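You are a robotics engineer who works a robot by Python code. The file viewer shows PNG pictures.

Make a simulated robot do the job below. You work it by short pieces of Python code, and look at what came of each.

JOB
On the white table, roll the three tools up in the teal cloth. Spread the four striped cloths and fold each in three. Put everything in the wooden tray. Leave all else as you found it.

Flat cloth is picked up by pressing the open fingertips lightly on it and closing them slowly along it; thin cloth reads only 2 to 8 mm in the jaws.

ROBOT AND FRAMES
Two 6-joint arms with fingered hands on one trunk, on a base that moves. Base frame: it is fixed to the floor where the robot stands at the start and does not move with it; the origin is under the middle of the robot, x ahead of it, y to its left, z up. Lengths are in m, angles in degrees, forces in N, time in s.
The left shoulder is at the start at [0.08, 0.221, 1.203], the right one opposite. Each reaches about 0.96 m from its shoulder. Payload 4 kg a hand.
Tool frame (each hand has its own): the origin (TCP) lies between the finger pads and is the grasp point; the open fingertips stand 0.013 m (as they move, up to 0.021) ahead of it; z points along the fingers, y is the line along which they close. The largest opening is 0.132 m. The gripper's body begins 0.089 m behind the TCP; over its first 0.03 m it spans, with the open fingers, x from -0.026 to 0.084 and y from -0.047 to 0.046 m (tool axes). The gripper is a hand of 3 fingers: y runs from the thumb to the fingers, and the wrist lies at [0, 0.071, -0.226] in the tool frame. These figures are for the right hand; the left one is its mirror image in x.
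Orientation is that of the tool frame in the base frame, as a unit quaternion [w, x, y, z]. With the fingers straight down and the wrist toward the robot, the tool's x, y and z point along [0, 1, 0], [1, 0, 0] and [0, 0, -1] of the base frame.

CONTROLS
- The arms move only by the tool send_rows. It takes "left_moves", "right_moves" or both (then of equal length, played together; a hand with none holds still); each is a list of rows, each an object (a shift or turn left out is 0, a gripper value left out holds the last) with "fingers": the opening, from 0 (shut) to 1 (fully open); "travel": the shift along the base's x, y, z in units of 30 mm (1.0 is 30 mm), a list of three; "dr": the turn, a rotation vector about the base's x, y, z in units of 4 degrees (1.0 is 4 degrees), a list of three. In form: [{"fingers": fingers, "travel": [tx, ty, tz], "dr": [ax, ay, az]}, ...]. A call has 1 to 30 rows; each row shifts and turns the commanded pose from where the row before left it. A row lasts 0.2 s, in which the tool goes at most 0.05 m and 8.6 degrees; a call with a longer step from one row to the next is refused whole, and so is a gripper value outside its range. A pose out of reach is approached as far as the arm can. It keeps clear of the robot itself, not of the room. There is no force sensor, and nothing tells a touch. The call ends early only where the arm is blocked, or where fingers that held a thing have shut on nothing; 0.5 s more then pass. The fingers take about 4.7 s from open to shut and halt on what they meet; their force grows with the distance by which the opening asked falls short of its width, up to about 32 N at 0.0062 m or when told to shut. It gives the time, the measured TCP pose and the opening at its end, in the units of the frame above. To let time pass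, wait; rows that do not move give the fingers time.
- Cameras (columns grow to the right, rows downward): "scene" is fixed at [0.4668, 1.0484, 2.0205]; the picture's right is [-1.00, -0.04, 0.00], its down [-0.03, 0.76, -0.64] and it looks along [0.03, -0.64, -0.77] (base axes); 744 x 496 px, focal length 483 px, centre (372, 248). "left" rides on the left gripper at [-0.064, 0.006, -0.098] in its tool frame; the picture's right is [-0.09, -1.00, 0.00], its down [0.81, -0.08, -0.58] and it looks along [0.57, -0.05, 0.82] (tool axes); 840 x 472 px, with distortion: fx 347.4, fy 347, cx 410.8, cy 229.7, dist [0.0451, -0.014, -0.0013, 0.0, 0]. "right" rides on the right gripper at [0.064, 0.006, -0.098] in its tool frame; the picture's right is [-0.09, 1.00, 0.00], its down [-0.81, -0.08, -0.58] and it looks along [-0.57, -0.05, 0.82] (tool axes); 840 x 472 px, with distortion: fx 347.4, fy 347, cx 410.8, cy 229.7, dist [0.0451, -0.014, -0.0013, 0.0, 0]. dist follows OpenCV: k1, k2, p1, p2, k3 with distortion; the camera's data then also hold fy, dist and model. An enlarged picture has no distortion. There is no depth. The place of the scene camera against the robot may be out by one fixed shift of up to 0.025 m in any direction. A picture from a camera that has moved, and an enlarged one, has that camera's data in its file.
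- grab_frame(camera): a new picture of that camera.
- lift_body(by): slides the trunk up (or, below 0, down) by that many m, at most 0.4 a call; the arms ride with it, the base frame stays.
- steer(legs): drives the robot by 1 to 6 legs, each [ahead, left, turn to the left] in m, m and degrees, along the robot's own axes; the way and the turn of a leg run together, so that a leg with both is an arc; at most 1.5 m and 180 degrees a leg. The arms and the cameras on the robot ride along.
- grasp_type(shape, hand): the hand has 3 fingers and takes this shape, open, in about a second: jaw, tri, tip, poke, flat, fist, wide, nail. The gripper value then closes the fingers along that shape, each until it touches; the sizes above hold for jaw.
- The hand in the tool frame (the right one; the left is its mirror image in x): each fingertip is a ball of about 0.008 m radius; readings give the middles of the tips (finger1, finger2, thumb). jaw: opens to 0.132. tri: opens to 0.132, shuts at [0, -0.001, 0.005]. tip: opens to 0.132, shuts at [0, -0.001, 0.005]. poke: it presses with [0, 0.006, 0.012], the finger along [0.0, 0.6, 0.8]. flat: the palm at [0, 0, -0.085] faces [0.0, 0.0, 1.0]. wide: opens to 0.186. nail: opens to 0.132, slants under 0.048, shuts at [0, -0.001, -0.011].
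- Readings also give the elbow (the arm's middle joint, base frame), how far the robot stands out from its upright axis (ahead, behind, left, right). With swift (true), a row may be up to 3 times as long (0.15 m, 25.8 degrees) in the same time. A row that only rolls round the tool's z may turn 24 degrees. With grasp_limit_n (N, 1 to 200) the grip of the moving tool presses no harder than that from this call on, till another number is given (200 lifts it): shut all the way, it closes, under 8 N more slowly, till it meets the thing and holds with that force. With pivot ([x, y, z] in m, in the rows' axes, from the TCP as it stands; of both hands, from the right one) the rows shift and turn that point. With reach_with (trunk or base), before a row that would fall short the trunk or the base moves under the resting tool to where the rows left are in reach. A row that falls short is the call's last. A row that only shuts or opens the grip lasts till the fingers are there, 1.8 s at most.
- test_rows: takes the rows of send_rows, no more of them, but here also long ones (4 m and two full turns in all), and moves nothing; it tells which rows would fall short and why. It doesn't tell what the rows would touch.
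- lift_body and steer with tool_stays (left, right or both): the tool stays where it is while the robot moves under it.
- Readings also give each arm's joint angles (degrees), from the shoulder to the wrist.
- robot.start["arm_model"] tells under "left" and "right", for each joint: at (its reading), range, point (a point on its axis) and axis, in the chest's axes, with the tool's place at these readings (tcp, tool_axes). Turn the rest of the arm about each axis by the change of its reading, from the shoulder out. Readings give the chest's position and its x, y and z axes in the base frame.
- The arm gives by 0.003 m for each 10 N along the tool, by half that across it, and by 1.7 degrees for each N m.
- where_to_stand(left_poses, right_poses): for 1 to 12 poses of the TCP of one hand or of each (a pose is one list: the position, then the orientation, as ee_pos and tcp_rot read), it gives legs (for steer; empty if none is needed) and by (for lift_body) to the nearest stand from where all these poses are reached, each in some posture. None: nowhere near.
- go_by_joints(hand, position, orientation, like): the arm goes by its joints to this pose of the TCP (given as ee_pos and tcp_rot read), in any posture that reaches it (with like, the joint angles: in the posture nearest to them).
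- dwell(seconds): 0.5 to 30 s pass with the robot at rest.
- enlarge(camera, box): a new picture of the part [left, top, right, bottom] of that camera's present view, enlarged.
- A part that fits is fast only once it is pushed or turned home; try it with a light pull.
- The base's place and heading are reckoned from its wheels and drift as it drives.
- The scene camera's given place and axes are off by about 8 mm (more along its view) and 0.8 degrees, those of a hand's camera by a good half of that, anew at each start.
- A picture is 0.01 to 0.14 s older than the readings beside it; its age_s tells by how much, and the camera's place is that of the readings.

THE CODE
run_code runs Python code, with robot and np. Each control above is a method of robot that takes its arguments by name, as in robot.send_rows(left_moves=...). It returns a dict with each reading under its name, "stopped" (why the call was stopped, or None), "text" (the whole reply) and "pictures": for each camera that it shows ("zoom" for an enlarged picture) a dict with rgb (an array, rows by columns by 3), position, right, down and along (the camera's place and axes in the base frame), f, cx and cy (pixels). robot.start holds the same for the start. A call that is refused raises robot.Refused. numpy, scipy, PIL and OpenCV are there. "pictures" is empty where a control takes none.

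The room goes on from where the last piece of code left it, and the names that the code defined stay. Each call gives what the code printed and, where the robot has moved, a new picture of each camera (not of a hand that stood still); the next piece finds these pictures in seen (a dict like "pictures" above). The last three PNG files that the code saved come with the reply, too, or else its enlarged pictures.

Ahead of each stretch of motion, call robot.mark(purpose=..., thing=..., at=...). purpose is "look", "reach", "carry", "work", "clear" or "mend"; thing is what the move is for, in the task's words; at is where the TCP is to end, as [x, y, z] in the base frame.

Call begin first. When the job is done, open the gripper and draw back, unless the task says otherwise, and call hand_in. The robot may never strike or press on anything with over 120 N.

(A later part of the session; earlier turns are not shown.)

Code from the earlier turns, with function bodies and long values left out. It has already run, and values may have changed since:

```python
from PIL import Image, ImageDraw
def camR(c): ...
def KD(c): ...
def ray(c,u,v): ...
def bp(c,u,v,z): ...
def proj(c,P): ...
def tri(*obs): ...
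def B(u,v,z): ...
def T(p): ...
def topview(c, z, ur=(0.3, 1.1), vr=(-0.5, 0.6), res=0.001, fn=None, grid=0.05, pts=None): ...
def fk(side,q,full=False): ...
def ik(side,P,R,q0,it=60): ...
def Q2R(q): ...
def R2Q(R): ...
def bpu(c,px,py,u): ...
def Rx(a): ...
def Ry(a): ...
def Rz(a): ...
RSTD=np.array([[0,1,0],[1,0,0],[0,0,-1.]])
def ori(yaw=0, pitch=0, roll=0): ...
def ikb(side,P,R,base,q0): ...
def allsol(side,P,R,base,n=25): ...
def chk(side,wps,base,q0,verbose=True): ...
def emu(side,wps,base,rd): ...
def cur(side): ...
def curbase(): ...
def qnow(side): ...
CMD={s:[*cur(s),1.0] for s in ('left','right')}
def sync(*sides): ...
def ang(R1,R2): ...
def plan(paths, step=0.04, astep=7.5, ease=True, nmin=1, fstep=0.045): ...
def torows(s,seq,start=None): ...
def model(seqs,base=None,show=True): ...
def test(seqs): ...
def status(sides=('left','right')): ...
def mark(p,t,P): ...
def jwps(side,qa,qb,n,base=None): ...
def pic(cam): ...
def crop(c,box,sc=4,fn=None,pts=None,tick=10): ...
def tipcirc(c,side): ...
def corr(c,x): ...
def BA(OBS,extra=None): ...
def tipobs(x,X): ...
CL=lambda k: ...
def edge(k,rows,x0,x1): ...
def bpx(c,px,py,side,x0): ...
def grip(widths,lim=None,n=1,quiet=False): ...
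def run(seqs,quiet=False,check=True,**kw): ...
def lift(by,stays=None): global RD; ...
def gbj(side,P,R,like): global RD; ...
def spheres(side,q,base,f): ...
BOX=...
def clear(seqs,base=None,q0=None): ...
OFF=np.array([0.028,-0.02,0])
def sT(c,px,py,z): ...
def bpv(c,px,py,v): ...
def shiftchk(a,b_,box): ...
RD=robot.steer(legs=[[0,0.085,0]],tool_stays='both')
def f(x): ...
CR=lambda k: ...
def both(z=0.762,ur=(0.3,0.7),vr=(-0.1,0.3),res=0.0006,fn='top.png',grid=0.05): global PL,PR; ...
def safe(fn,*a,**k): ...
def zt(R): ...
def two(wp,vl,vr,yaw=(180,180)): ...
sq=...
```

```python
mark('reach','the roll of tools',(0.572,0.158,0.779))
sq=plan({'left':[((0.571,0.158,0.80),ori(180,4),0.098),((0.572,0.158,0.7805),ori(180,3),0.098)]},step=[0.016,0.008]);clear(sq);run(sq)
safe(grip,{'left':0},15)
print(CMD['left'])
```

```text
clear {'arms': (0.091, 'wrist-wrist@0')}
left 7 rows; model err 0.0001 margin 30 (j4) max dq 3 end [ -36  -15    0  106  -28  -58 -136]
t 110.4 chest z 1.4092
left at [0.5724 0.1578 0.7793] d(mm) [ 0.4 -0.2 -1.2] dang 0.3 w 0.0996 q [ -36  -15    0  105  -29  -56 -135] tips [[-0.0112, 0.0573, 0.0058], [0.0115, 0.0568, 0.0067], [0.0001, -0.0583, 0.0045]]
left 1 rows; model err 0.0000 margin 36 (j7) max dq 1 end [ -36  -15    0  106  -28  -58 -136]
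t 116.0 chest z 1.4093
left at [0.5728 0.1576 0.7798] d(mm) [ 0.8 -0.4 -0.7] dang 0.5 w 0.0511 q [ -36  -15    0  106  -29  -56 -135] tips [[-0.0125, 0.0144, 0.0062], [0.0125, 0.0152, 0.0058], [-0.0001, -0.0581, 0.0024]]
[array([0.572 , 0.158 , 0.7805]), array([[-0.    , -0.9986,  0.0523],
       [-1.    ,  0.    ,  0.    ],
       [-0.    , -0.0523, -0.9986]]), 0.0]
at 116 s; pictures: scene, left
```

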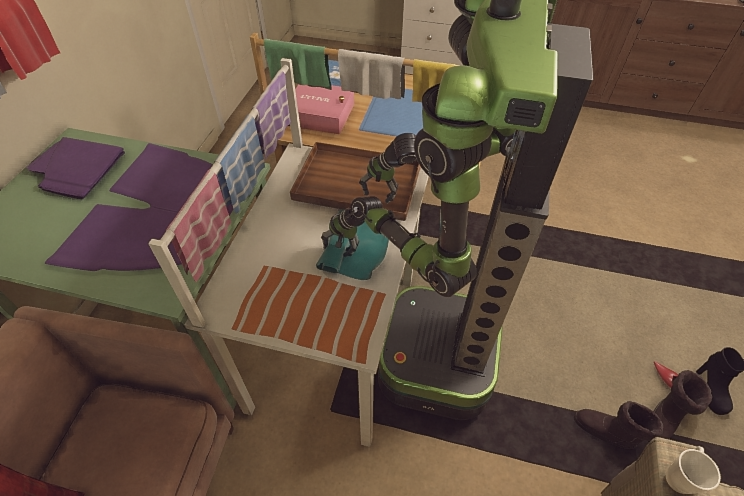

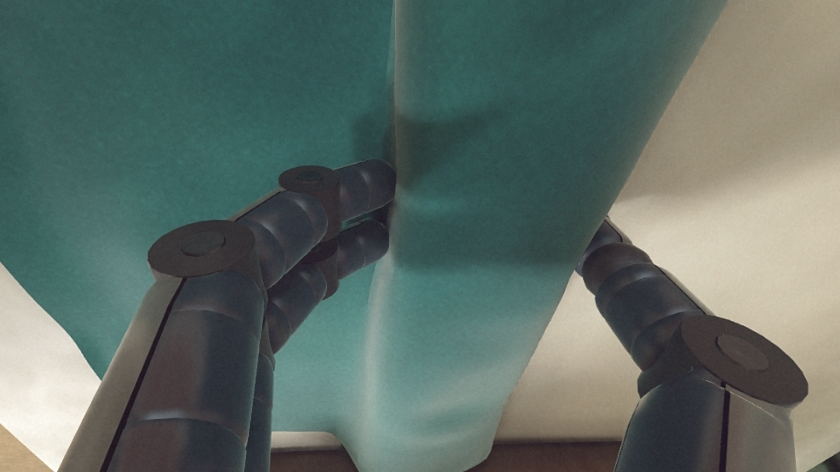

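```python
both(z=0.78,ur=(0.4,0.7))
robot.enlarge(camera='scene',box=[305,225,385,285]);
z1=robot.enlarge(camera='right',box=[180,130,420,300])['pictures']['zoom']
z2=robot.enlarge(camera='scene',box=[305,225,385,285])['pictures']['zoom']
Image.fromarray(z1['rgb']).save('a.png');Image.fromarray(z2['rgb']).save('b.png')
```

```text
at 116 s; pictures: top.png, a.png, b.png
```

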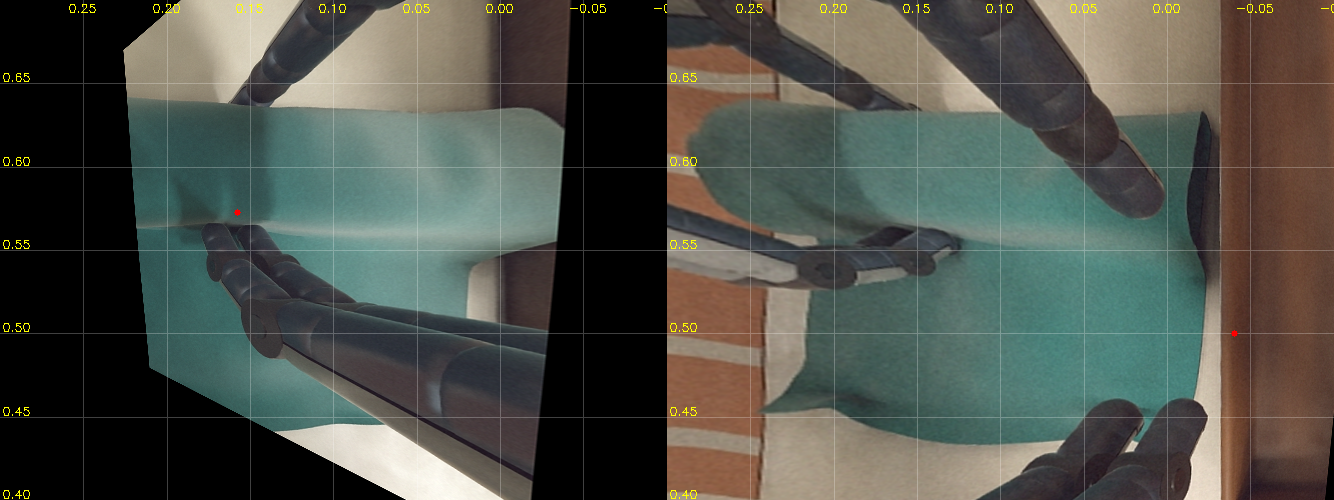

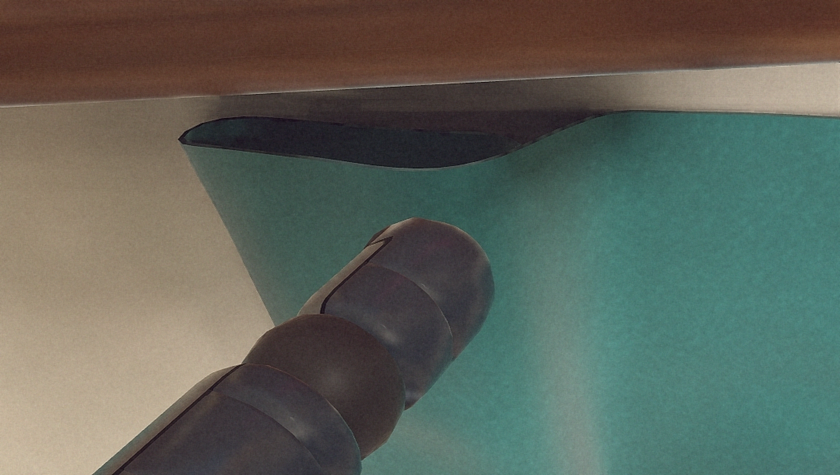

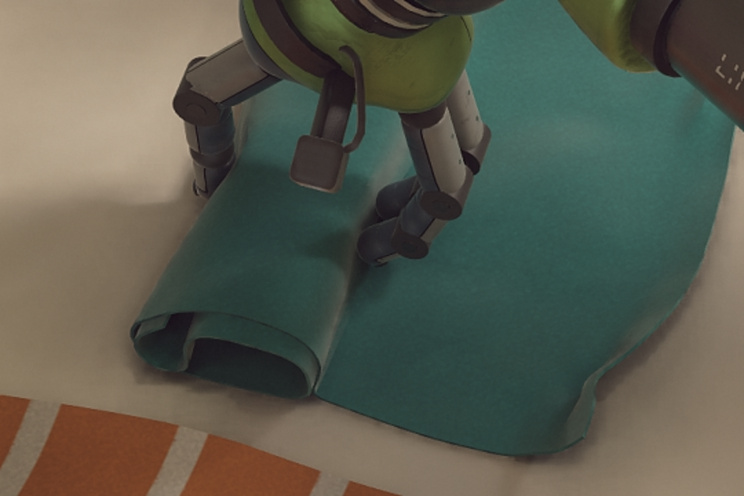

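```python
def held(c,p,v,yo,zo=0.002):
    R=ori(180,p);return (np.array([c[0],v,c[1]])+yo*R[:,1]-zo*R[:,2],R)
wl=[held(c,p,0.158,0.0217) for c,p in [((0.592,0.793),-15),((0.585,0.804),-35),((0.575,0.811),-55),((0.565,0.815),-75)]]
p0=CMD['right'][0];pe=np.array([0.535,0.045,0.905])
wr=[(p0+(pe-p0)*t,ori(180,5+13*t),0.066) for t in (0.25,0.5,0.75,1)]
sq=plan({'left':wl,'right':wr},astep=5);clear(sq)
mark('work','the roll of tools',wl[-1][0]);safe(run,sq)
z2=robot.enlarge(camera='scene',box=[300,205,400,285])['pictures']['zoom'];Image.fromarray(z2['rgb']).save('b.png')
```

```text
clear {'table': (0.033, 'l.kt@16'), 'arms': (0.087, 'k1-th@16')}
left 17 rows; model err 0.0000 margin 7 (j6) max dq 8 end [ -18   27    0   47   11 -108 -161]
right 17 rows; model err 0.0000 margin 14 (j4) max dq 2 end [ -50  -25    0  130  -45  -67 -127]
t 120.5 chest z 1.4092
left at [0.5615 0.1582 0.8355] d(mm) [ 0.2  0.2 -1. ] dang 0.4 w 0.0513 q [ -18   28    0   46   11 -107 -162] tips [[-0.0121, 0.0132, 0.0051], [0.0115, 0.0132, 0.0053], [-0.0001, -0.0578, 0.0042]]
right at [0.5353 0.0446 0.9034] d(mm) [ 0.3 -0.4 -1.6] dang 0.2 w 0.0653 q [ -50  -26    0  129  -45  -66 -125] tips [[0.0121, 0.0411, 0.0057], [-0.0122, 0.0411, 0.005], [-0.0005, -0.0419, 0.0036]]
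at 121 s; pictures: scene, right, left, b.png
```

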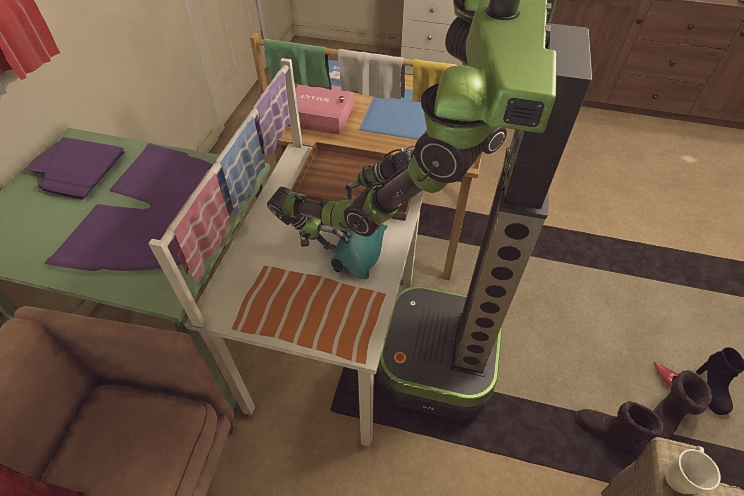

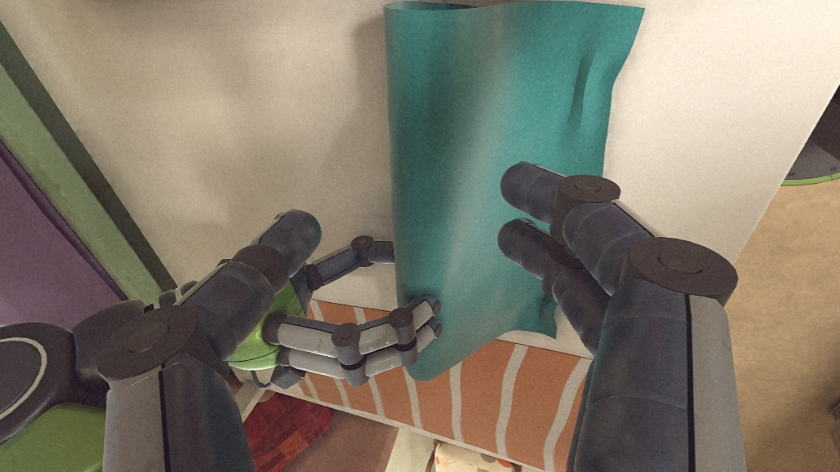

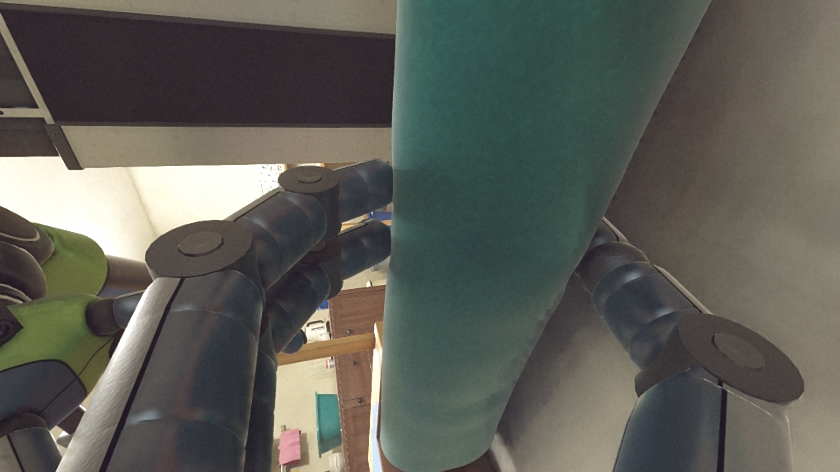

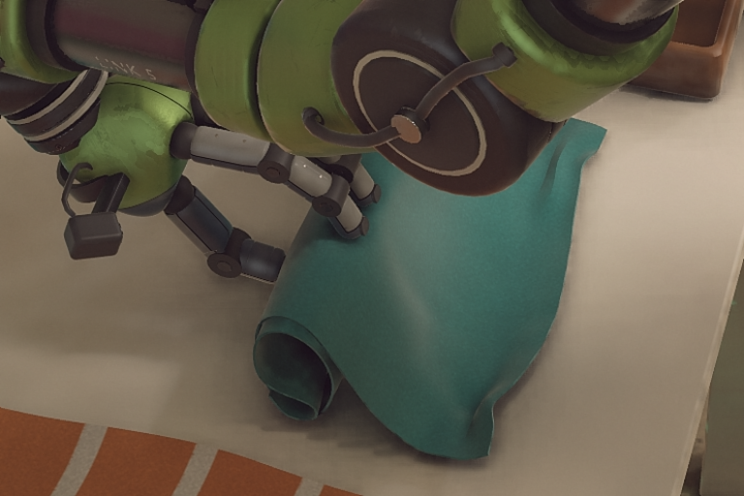

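```python
PL=CL(pic('left'));PR=CR(pic('right'));SZ=robot.enlarge(camera='scene',box=[300,205,400,285])['pictures']['zoom']
for z in (0.80,0.82,0.84): print(z,'front silhouette',T(bp(PR,386,30,z)),T(bp(PR,390,140,z)),T(bp(PR,396,270,z)))
print('top',[bpu(PL,*p,0.56) for p in [(396,20),(392,150),(385,330)]],'bottom',[bpu(PL,*p,0.58) for p in [(700,15),(610,205),(520,380)]])
for p in [(253,350),(275,316),(333,365),(300,420),(318,418)]: print(p,bpv(SZ,*p,0.245+OFF[1])-OFF)
R=cur('left')[1];print([cur('left')[0]+R@np.array(t) for t in RD['left_fingertips']])
```

```text
0.8 front silhouette [ 0.5762 -0.0061  0.8   ] [0.5822 0.0534 0.8   ] [0.592  0.1652 0.8   ]
0.82 front silhouette [ 0.5682 -0.008   0.82  ] [0.5735 0.0454 0.82  ] [0.5824 0.1458 0.82  ]
0.84 front silhouette [ 0.5601 -0.01    0.84  ] [0.5648 0.0374 0.84  ] [0.5727 0.1264 0.84  ]
top [array([0.56  , 0.2154, 0.8459]), array([0.56  , 0.1838, 0.845 ]), array([0.56  , 0.1049, 0.8432])] bottom [array([0.58  , 0.2219, 0.7818]), array([0.58  , 0.1731, 0.7808]), array([0.58  , 0.0822, 0.7844])]
(253, 350) [0.5789 0.245  0.8187]
(275, 316) [0.5652 0.245  0.8504]
(333, 365) [0.5363 0.245  0.8194]
(300, 420) [0.5567 0.245  0.7665]
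(318, 418) [0.5466 0.245  0.7715]
[array([0.5533, 0.1703, 0.847 ]), array([0.553 , 0.1467, 0.8469]), array([0.5721, 0.1585, 0.7785])]
at 121 s; pictures: 156_zoom.png
```

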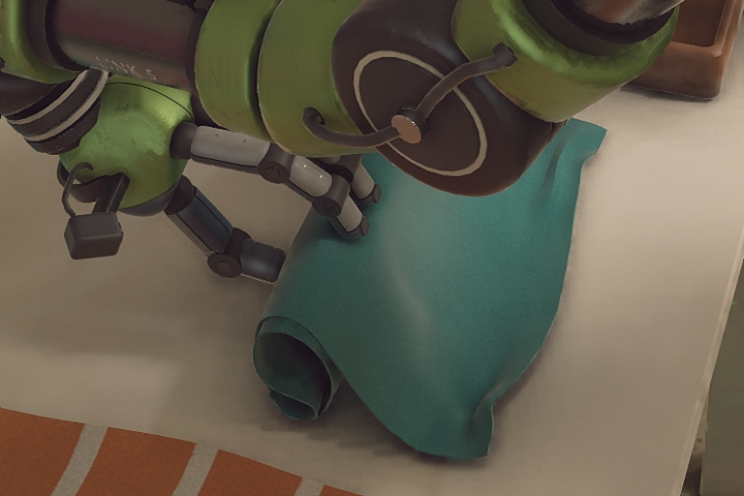

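```python
Pg=(0.5607,0.072,0.81)
sq=plan({'right':[((0.548,0.068,0.86),ori(180,15),0.066),(Pg,ori(180,15),0.066)]},step=0.018);clear(sq)
mark('reach','the roll of tools',Pg);run(sq)
safe(grip,{'right':0},15)
z2=robot.enlarge(camera='scene',box=[300,205,400,285])['pictures']['zoom'];Image.fromarray(z2['rgb']).save('b.png')
```

```text
clear {'arms': (0.05, 'k1-kt@5')}
right 7 rows; model err 0.0000 margin 19 (j4) max dq 3 end [ -48  -19    0  111  -46  -58 -119]
t 123.0 chest z 1.4092
right at [0.5603 0.072  0.8087] d(mm) [-0.4 -0.  -1.3] dang 0.3 w 0.0658 q [ -48  -19    0  110  -47  -57 -118] tips [[0.0115, 0.0404, 0.0044], [-0.0122, 0.0411, 0.005], [-0.0005, -0.0419, 0.0036]]
right 1 rows; model err 0.0000 margin 36 (j4) max dq 1 end [ -48  -19    0  111  -46  -58 -119]
t 125.0 chest z 1.4092
right at [0.5601 0.0716 0.8099] d(mm) [-0.6 -0.4 -0.1] dang 0.4 w 0.0516 q [ -48  -19    0  110  -47  -57 -118] tips [[0.012, 0.0344, 0.0048], [-0.0119, 0.0326, 0.006], [-0.0002, -0.0341, 0.0029]]
at 125 s; pictures: scene, right, left, b.png
```

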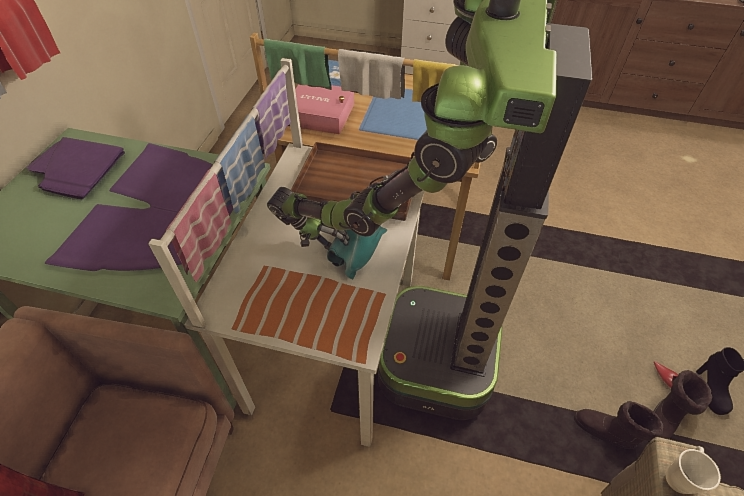

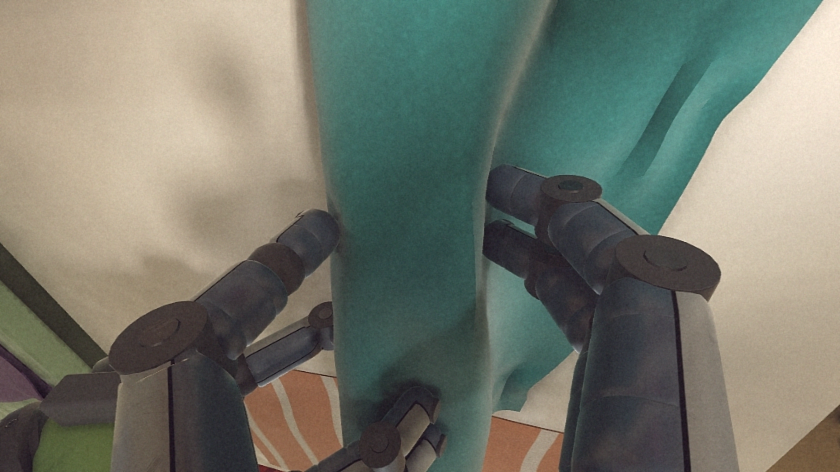

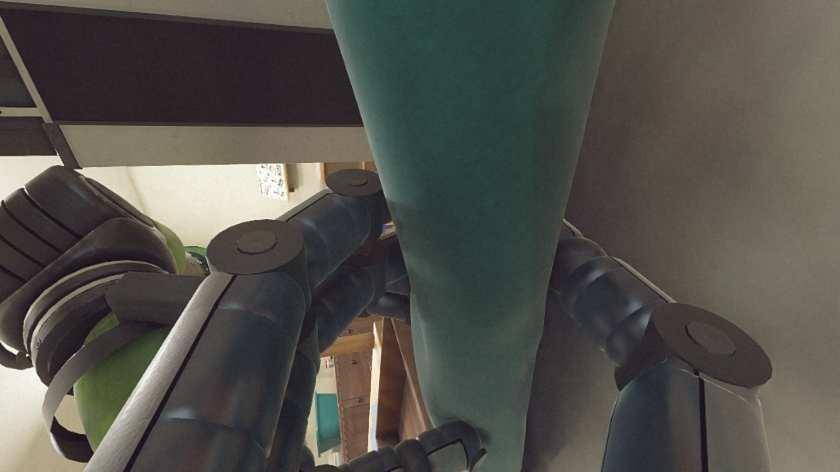

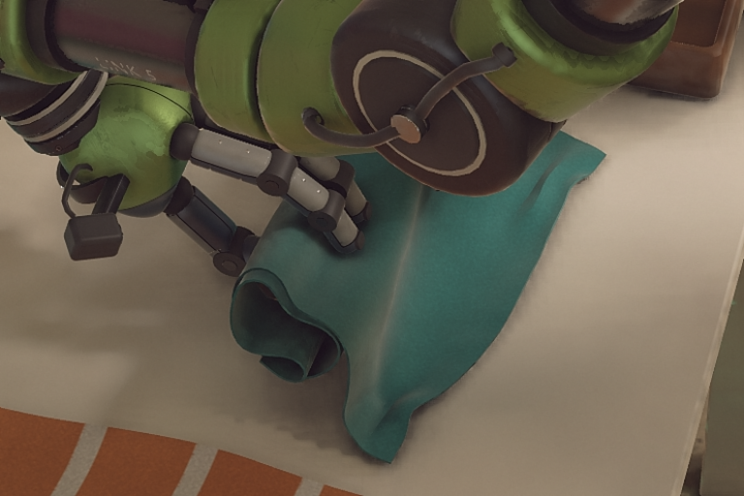

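```python
status()
PL=CL(pic('left'));PR=CR(pic('right'));SZ=robot.enlarge(camera='scene',box=[322,240,382,285])['pictures']['zoom']
for s in ('left','right'):
    R=cur(s)[1];print(s,[cur(s)[0]+R@np.array(t) for t in RD[s+'_fingertips']])
```

```text
left at [0.5616 0.1584 0.8349] d(mm) [ 0.3  0.4 -1.6] dang 0.3 w 0.0239 q [ -18   28    0   46   11 -107 -161] tips [[-0.0122, 0.0005, 0.0056], [0.0126, -0.0015, 0.0045], [-0.0007, -0.0404, 0.0036]]
right at [0.5601 0.0716 0.8099] d(mm) [-0.6 -0.4 -0.1] dang 0.4 w 0.0516 q [ -48  -19    0  110  -47  -57 -118] tips [[0.012, 0.0344, 0.0048], [-0.0119, 0.0326, 0.006], [-0.0002, -0.0341, 0.0029]]
left [array([0.5561, 0.1707, 0.834 ]), array([0.5576, 0.1459, 0.8323]), array([0.5684, 0.1593, 0.7949])]
right [array([0.5281, 0.0596, 0.7963]), array([0.5302, 0.0835, 0.7955]), array([0.5937, 0.0717, 0.8161])]
at 125 s; pictures: 163_zoom.png
```

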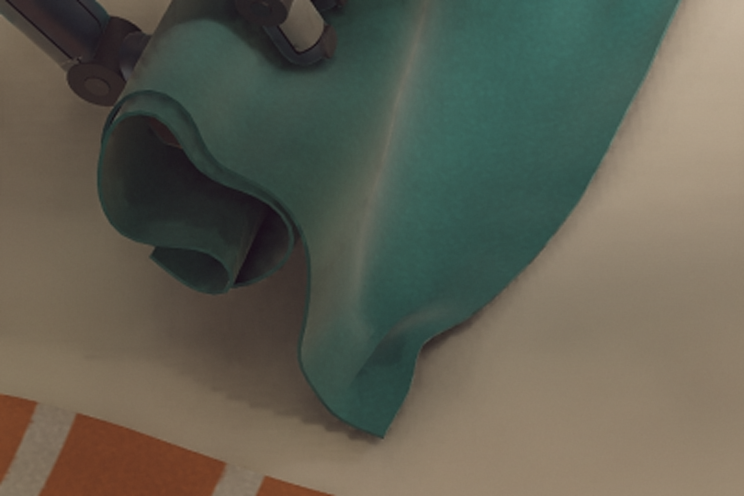

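```python
mark('clear','the roll of tools',(0.66,0.25,0.89))
safe(grip,{'left':0.072},n=2)
p,R=CMD['left'][:2]
sq=plan({'left':[(p+[0.05,0.004,0.012],ori(180,-62),0.085),((0.66,0.21,0.875),ori(180,-35),0.09),((0.66,0.27,0.89),ori(180,-10),0.09)]},step=[0.014,0.025,0.03]);clear(sq);safe(run,sq)
status(['right'])
SZ=robot.enlarge(camera='scene',box=[310,215,400,285])['pictures']['zoom'];Image.fromarray(SZ['rgb']).save('b.png')
```

```text
left 2 rows; model err 0.0000 margin 7 (j6) max dq 2 end [ -18   27    0   48   11 -108 -161]
t 126.7 chest z 1.4092
left at [0.5616 0.1582 0.835 ] d(mm) [ 0.3  0.2 -1.5] dang 0.2 w 0.0741 q [ -18   28    0   46   11 -107 -162] tips [[-0.0129, 0.0442, 0.0058], [0.0123, 0.0437, 0.0066], [-0.0001, -0.0472, 0.0033]]
clear {'table': (0.025, 'l.kt@0'), 'arms': (0.043, 'f1-palm@0')}
left 12 rows; model err 0.0014 margin 0 (j7) max dq 8 end [  -8    0    0  112   -4  -83 -172]
STOPPED stopped in row 7 (right hand): the held thing left the tool; the commanded pose is now the measured one
left at [0.644  0.1816 0.8606] d(mm) [-16.  -88.4 -29.4] dang 37.9 w 0.0874 q [ -16   22    0   72    2 -102 -164] tips [[-0.0123, 0.0521, 0.005], [0.0131, 0.0525, 0.0048], [-0.0001, -0.0526, 0.0039]]
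right at [0.5604 0.072  0.8086] d(mm) [-0.3 -0.  -1.4] dang 0.2 w 0.0094 q [ -48  -19    0  110  -47  -57 -118] tips [[0.0124, 0.0134, 0.0056], [-0.0121, 0.0111, 0.0049], [0.0002, -0.0124, 0.0035]]
at 129 s; pictures: scene, right, left, b.png
```

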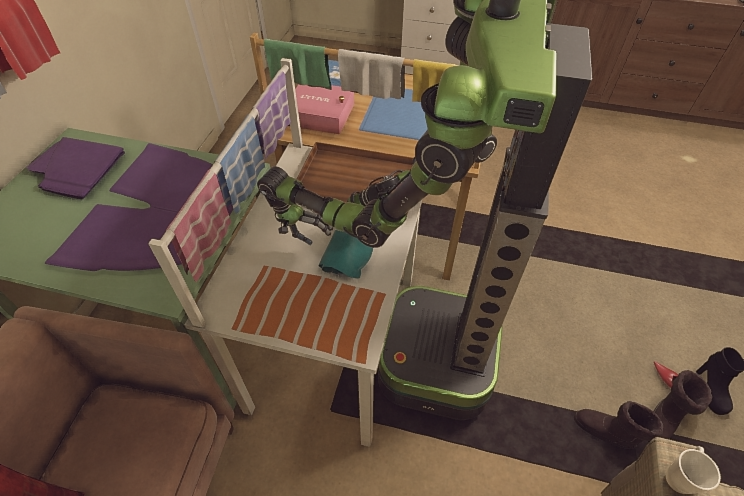

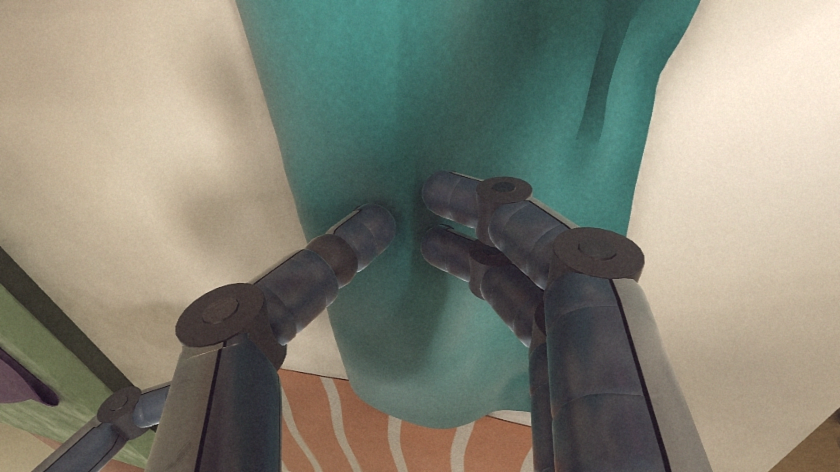

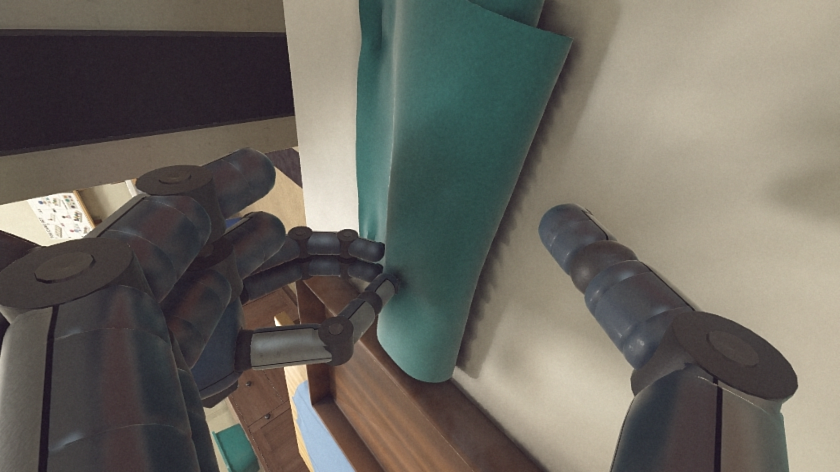

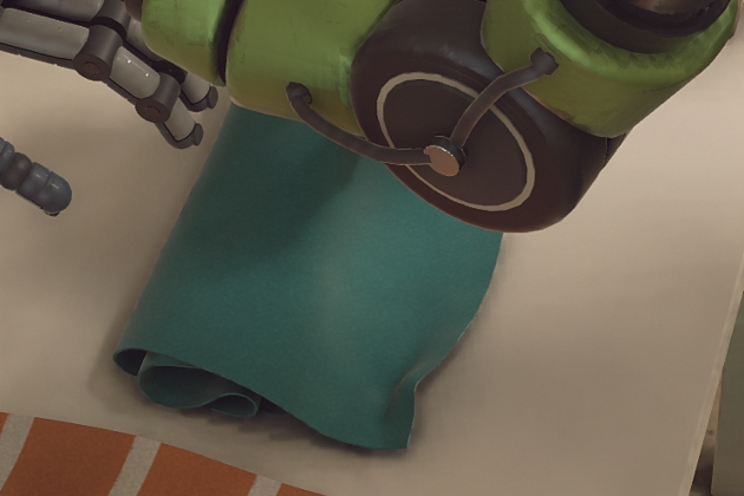

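```python
sync();CMD['right'][2]=0.01/0.132;CMD['left'][2]=0.088/0.132
mark('mend','the roll of tools',(0.54,0.0,0.88))
sq=plan({'left':[((0.62,0.21,0.88),ori(184,-25),0.095),((0.57,0.235,0.88),ori(184,0),0.10)],'right':[((0.548,0.06,0.85),ori(180,10),0.035),((0.545,0.0,0.88),ori(180,0),0.07)]},step=0.025);clear(sq);safe(run,sq)
both(z=0.775,ur=(0.38,0.72))
SZ=robot.enlarge(camera='scene',box=[310,215,400,285])['pictures']['zoom'];Image.fromarray(SZ['rgb']).save('b.png')
```

```text
clear {'arms': (0.079, 'f1-palmT@0')}
left 12 rows; model err 0.0000 margin 8 (j7) max dq 8 end [ -21  -18    0  126  -17  -72 -154]
right 12 rows; model err 0.0000 margin 19 (j4) max dq 4 end [ -29  -20    0  128  -19  -72 -151]
t 131.7 chest z 1.4092
left at [0.57   0.2349 0.881 ] d(mm) [ 0.  -0.1  1. ] dang 0.2 w 0.0998 q [ -22  -18    0  126  -17  -71 -154] tips [[-0.0118, 0.0575, 0.0063], [0.0125, 0.0576, 0.0052], [0.0004, -0.059, 0.0039]]
right at [0.5443 0.0007 0.88  ] d(mm) [-0.7  0.7  0. ] dang 0.2 w 0.0692 q [ -29  -21    0  127  -19  -71 -150] tips [[0.0128, 0.0423, 0.0047], [-0.0121, 0.042, 0.0055], [-0.0006, -0.0437, 0.0043]]
at 132 s; pictures: scene, right, left, top.png, b.png
```

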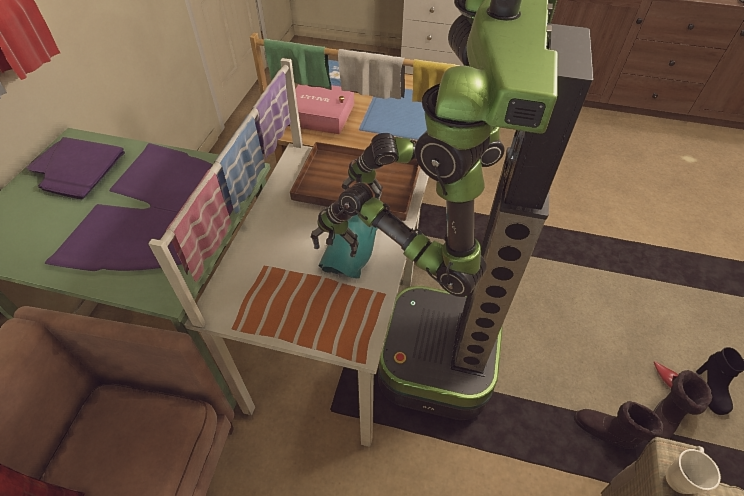

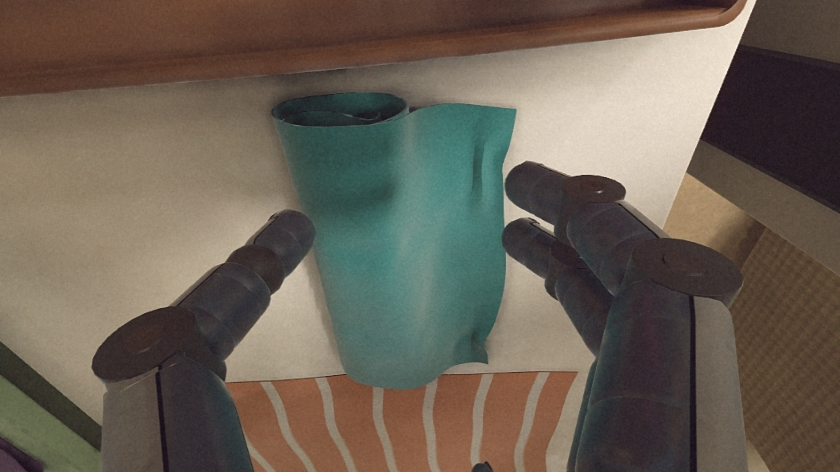

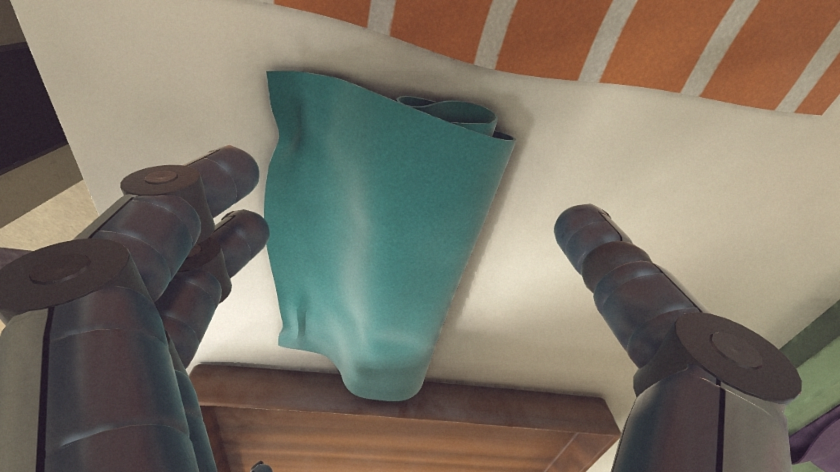

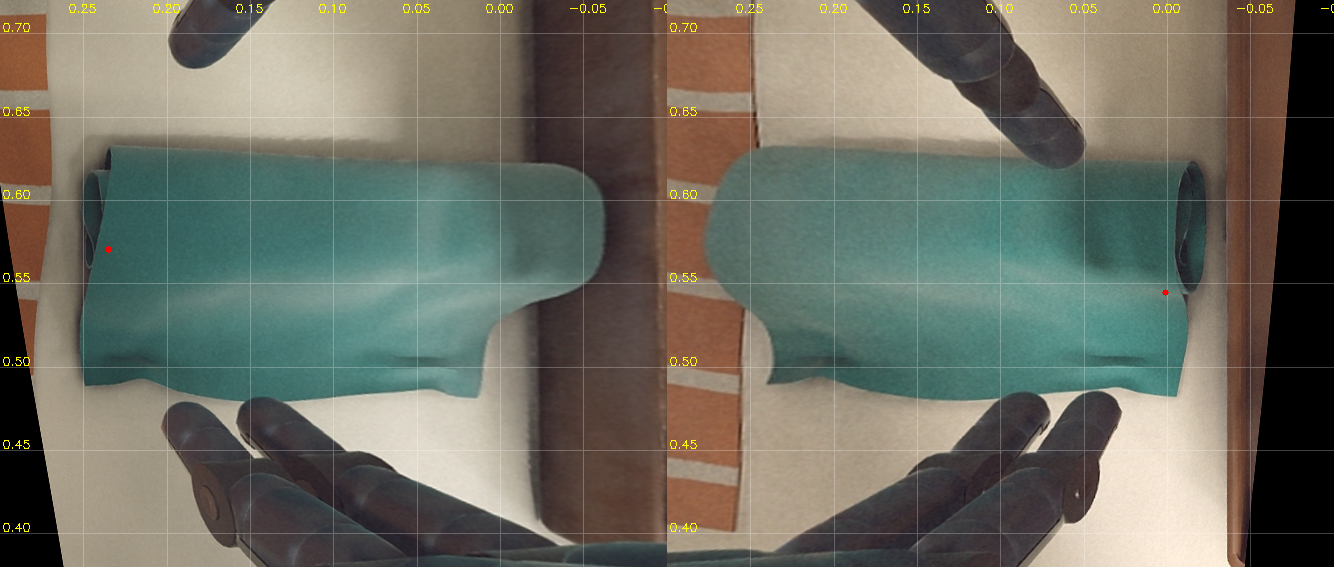

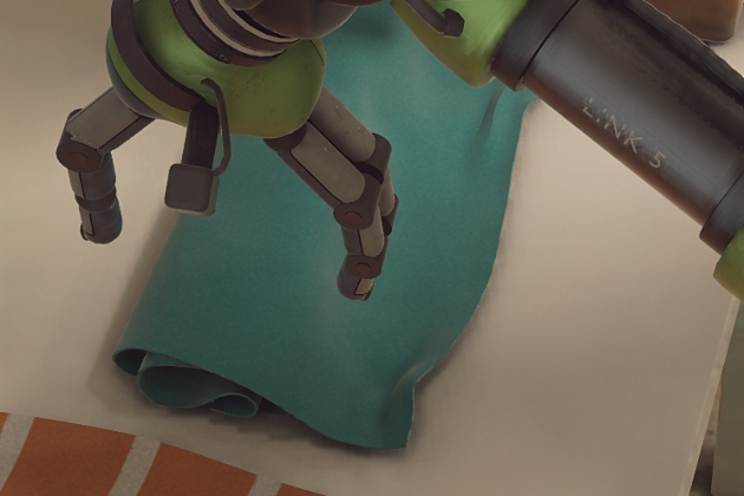

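```python
def bright(im,g=0.55): return (255*(im/255.)**g).astype(np.uint8)
a=robot.enlarge(camera='right',box=[260,65,440,165])['pictures']['zoom'];Image.fromarray(bright(a['rgb'])).save('a.png')
a=robot.enlarge(camera='left',box=[370,70,530,160])['pictures']['zoom'];Image.fromarray(bright(a['rgb'])).save('b.png')
a=robot.enlarge(camera='scene',box=[315,250,365,283])['pictures']['zoom'];Image.fromarray(bright(a['rgb'])).save('c.png')
```

```text
at 132 s; pictures: a.png, b.png, c.png
```

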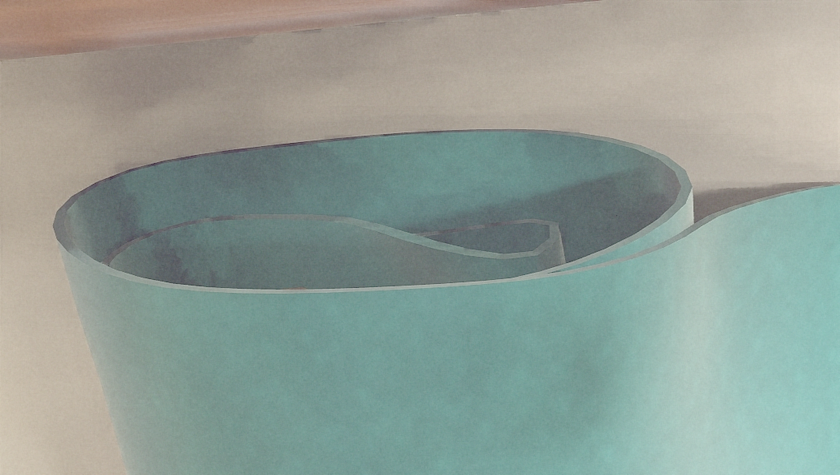

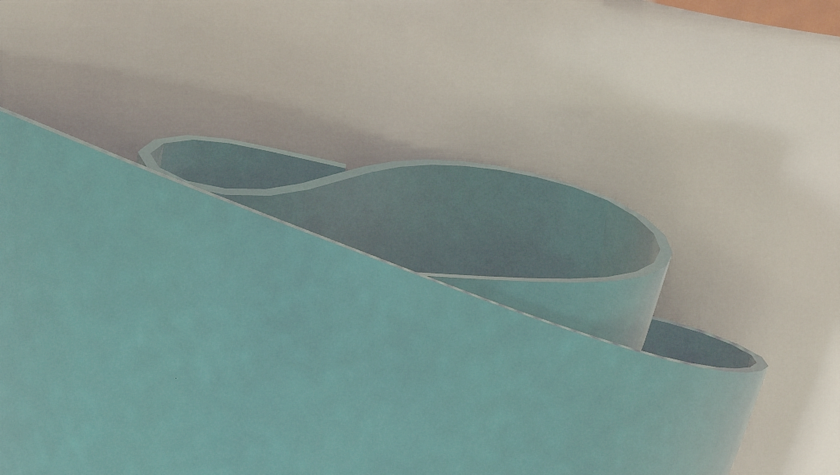

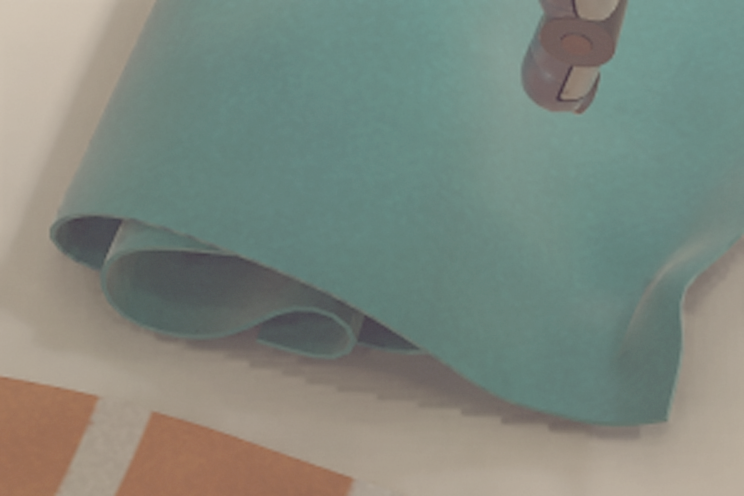

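```python
def ori2(yaw,p): return Rz(yaw)@Ry(-p)@RSTD
BOX.update({'trayL':((0.388,-0.048,0.76),(0.834,-0.04,0.802)),'trayR':((0.388,-0.351,0.76),(0.834,-0.343,0.802)),'trayN':((0.388,-0.351,0.76),(0.396,-0.04,0.802)),'trayF':((0.826,-0.351,0.76),(0.834,-0.04,0.802))})
car=[((0.58,0.115,0.78),ori2(178,1)),((0.58,0.10,0.85),ori2(175,8)),((0.61,0.01,0.885),ori2(120,20)),((0.66,-0.11,0.885),ori2(60,28)),((0.70,-0.19,0.865),ori2(0,30)),((0.72,-0.1955,0.835),ori2(0,25)),((0.75,-0.1955,0.825),ori2(0,22)),((0.78,-0.1955,0.80),ori2(0,16))]
chk('right',car,curbase(),qnow('right'));
sq=plan({'left':[((0.545,0.275,0.91),ori(190,0),0.07),((0.53,0.30,0.925),ori(196,0),0.04)],'right':[((0.575,0.095,0.84),ori2(178,1),0.10),((0.58,0.115,0.78),ori2(178,1),0.10)]},step=[0.03,0.014]);clear(sq);model(sq)
```

```text
[0.58  0.115 0.78 ] [ -43   -5    0   98  -29  -66 -130] err 0.000 elb [ 0.26 -0.12  1.03] wr [0.51 0.12 1.01]
   [0.58 0.1  0.85] [ -38   -3    0  108  -21  -82 -138] err 0.000 elb [ 0.27 -0.11  1.03] wr [0.54 0.1  1.08]
   [0.61  0.01  0.885] [ -19    1    0  111  -20 -107 -108] err 0.000 elb [ 0.3  -0.1   1.03] wr [0.62 0.   1.12]
   [ 0.66  -0.11   0.885] [   4    2    0  109  -12 -115  -69] err 0.006 elb [ 0.31 -0.12  1.03] wr [ 0.64 -0.15  1.12]
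   [ 0.7   -0.19   0.865] [  10    3    0  104   -2 -115  -11] err 0.018 elb [ 0.32 -0.13  1.03] wr [ 0.65 -0.19  1.1 ]
   [ 0.72  -0.196  0.835] [  10    9    0   93   -3 -115  -11] err 0.012 elb [ 0.35 -0.13  1.04] wr [ 0.69 -0.2   1.07]
   [ 0.75  -0.196  0.825] [   9   15    0   83   -3 -115  -10] err 0.007 elb [ 0.39 -0.14  1.05] wr [ 0.73 -0.2   1.06]
   [ 0.78  -0.196  0.8  ] [   8   25    0   64   -4 -113   -9] err 0.000 elb [ 0.45 -0.15  1.08] wr [ 0.79 -0.2   1.04]
clear {'arms': (0.061, 'wrist-wrist@4')}
left 12 rows; model err 0.0001 margin 9 (j4) max dq 2 end [ -12  -25    0  138  -18  -78 -154]
right 12 rows; model err 0.0001 margin 21 (j4) max dq 4 end [ -43   -5    0   98  -29  -66 -130]
at 132 s; pictures: none, as the robot has not moved
```

```python
mark('reach','the roll of tools',(0.58,0.115,0.78))
lift(0.04)
chk('right',car,curbase(),qnow('right'));
sq=plan({'left':[((0.55,0.275,0.93),ori(190,0),0.075),((0.53,0.305,0.94),ori(197,0),0.04)],'right':[((0.576,0.10,0.845),ori2(178,1),0.10),((0.58,0.115,0.78),ori2(178,1),0.10)]},step=[0.03,0.014]);clear(sq);run(sq)
safe(grip,{'right':0},12)
SZ=robot.enlarge(camera='scene',box=[310,215,400,285])['pictures']['zoom'];Image.fromarray(bright(SZ['rgb'],0.7)).save('b.png')
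```

```text
lift None [0.1992, 0.0657, 1.4491]
left at [0.5696 0.2347 0.9198] d(mm) [-0.4 -0.3 39.8] dang 0.2 w 0.0998 q [ -22  -18    0  126  -17  -71 -154] tips [[-0.0118, 0.0575, 0.0063], [0.0125, 0.0576, 0.0052], [0.0004, -0.059, 0.0039]]
right at [0.5446 0.0002 0.9199] d(mm) [-0.4  0.2 39.9] dang 0.2 w 0.0693 q [ -29  -20    0  127  -19  -71 -151] tips [[0.0128, 0.0423, 0.0047], [-0.0121, 0.042, 0.0055], [-0.0006, -0.0437, 0.0043]]
   [0.58  0.115 0.78 ] [ -43   -5    0   91  -31  -60 -126] err 0.000 elb [ 0.26 -0.11  1.07] wr [0.51 0.12 1.01]
   [0.58 0.1  0.85] [ -38   -3    0  102  -22  -76 -136] err 0.000 elb [ 0.27 -0.11  1.07] wr [0.54 0.1  1.08]
   [0.61  0.01  0.885] [ -19    0    0  105  -20 -100 -106] err 0.000 elb [ 0.29 -0.11  1.07] wr [0.62 0.   1.12]
   [ 0.66  -0.11   0.885] [   4    0    0  104  -12 -109  -68] err 0.000 elb [ 0.3  -0.12  1.07] wr [ 0.64 -0.15  1.12]
   [ 0.7   -0.19   0.865] [  10    2    0   98   -2 -110  -11] err 0.000 elb [ 0.31 -0.13  1.07] wr [ 0.65 -0.19  1.1 ]
   [ 0.72  -0.196  0.835] [  10    9    0   86   -3 -110  -11] err 0.000 elb [ 0.35 -0.13  1.08] wr [ 0.69 -0.2   1.07]
   [ 0.75  -0.196  0.825] [   9   15    0   76   -3 -109  -10] err 0.000 elb [ 0.39 -0.14  1.09] wr [ 0.73 -0.2   1.06]
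   [ 0.78  -0.196  0.8  ] [   8   26    0   55   -4 -105   -9] err 0.000 elb [ 0.46 -0.15  1.12] wr [ 0.79 -0.2   1.04]
clear {'arms': (0.06, 'wrist-wrist@4')}
left 12 rows; model err 0.0001 margin 12 (j4) max dq 1 end [ -11  -26    0  135  -18  -73 -152]
right 12 rows; model err 0.0000 margin 22 (j4) max dq 5 end [ -43   -5    0   91  -31  -60 -126]
t 136.5 chest z 1.449
left at [0.5298 0.3057 0.9404] d(mm) [-0.2  0.7  0.4] dang 0.5 w 0.0407 q [ -11  -27    0  135  -19  -72 -152] tips [[-0.0116, 0.0287, 0.0054], [0.0121, 0.0282, 0.0056], [-0.0006, -0.0291, 0.0048]]
right at [0.5798 0.1153 0.7804] d(mm) [-0.2  0.3  0.4] dang 0.4 w 0.1017 q [ -43   -5    0   90  -31  -60 -126] tips [[0.0113, 0.0561, 0.0064], [-0.0125, 0.0572, 0.0057], [0.0, -0.0594, 0.004]]
right 1 rows; model err 0.0000 margin 46 (j7) max dq 1 end [ -43   -5    0   91  -31  -60 -126]
t 142.1 chest z 1.449
right at [0.5798 0.1153 0.7807] d(mm) [-0.2  0.3  0.7] dang 0.4 w 0.0534 q [ -43   -5    0   90  -31  -60 -126] tips [[0.0121, 0.0189, 0.0056], [-0.0127, 0.0205, 0.0064], [0.0004, -0.0539, 0.0031]]
at 142 s; pictures: scene, right, left, b.png
```

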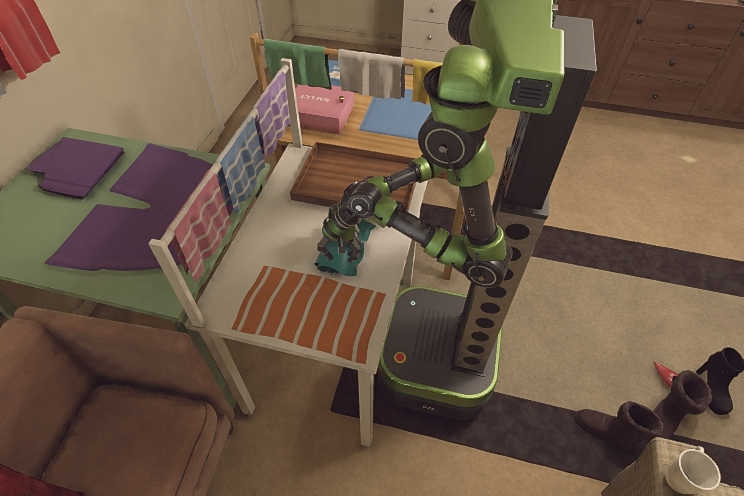

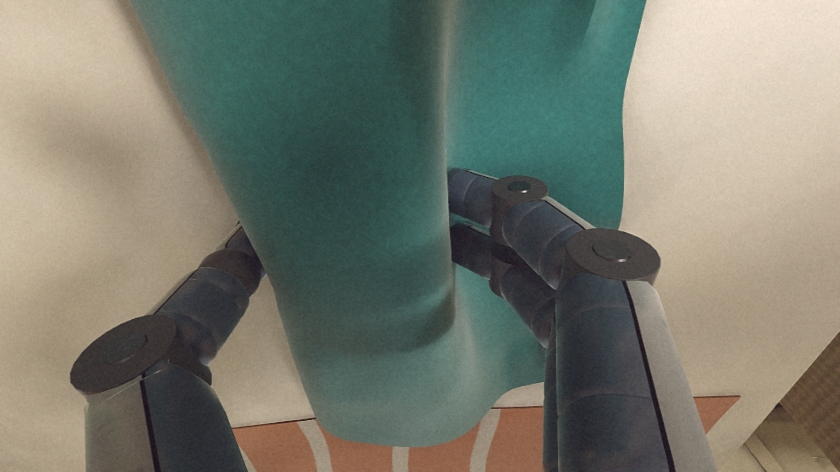

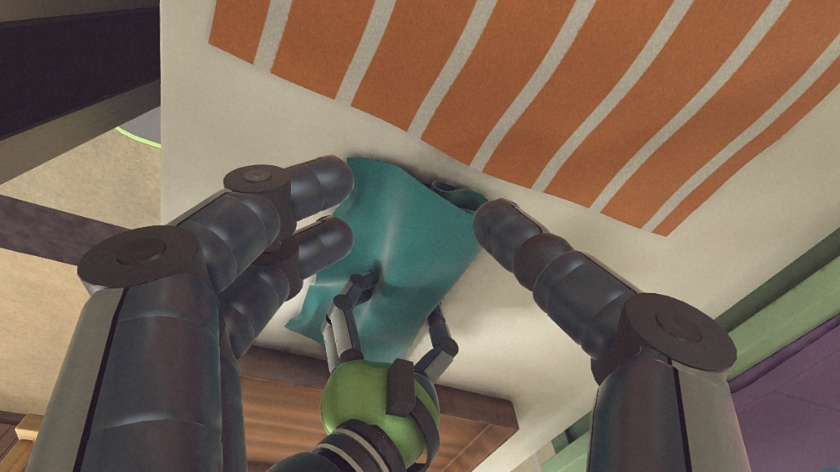

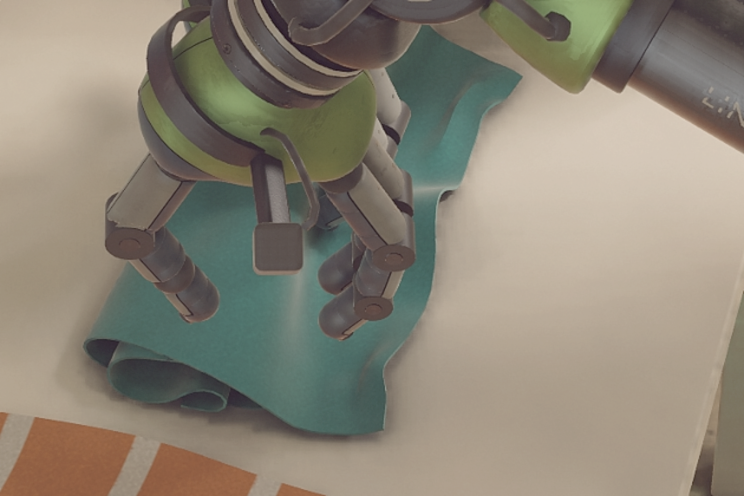

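```python
mark('carry','the roll of tools',(0.78,-0.1955,0.80))
sq=plan({'right':[((0.58,0.113,0.80),ori2(178,2)),((0.58,0.10,0.845),ori2(175,8))]},step=[0.008,0.014]);clear(sq);safe(run,sq)
SZ=robot.enlarge(camera='scene',box=[300,195,400,285])['pictures']['zoom'];Image.fromarray(bright(SZ['rgb'],0.7)).save('b.png')
```

```text
clear {'arms': (0.093, 'palm-wrist@3')}
right 7 rows; model err 0.0001 margin 36 (j7) max dq 3 end [ -38   -4    0  102  -22  -75 -136]
t 144.0 chest z 1.449
right at [0.58   0.1005 0.8453] d(mm) [0.  0.5 0.3] dang 0.1 w 0.0532 q [ -38   -4    0  101  -22  -74 -135] tips [[0.0121, 0.0189, 0.0056], [-0.0118, 0.0197, 0.0057], [0.0004, -0.0539, 0.0031]]
at 144 s; pictures: scene, right, b.png
```

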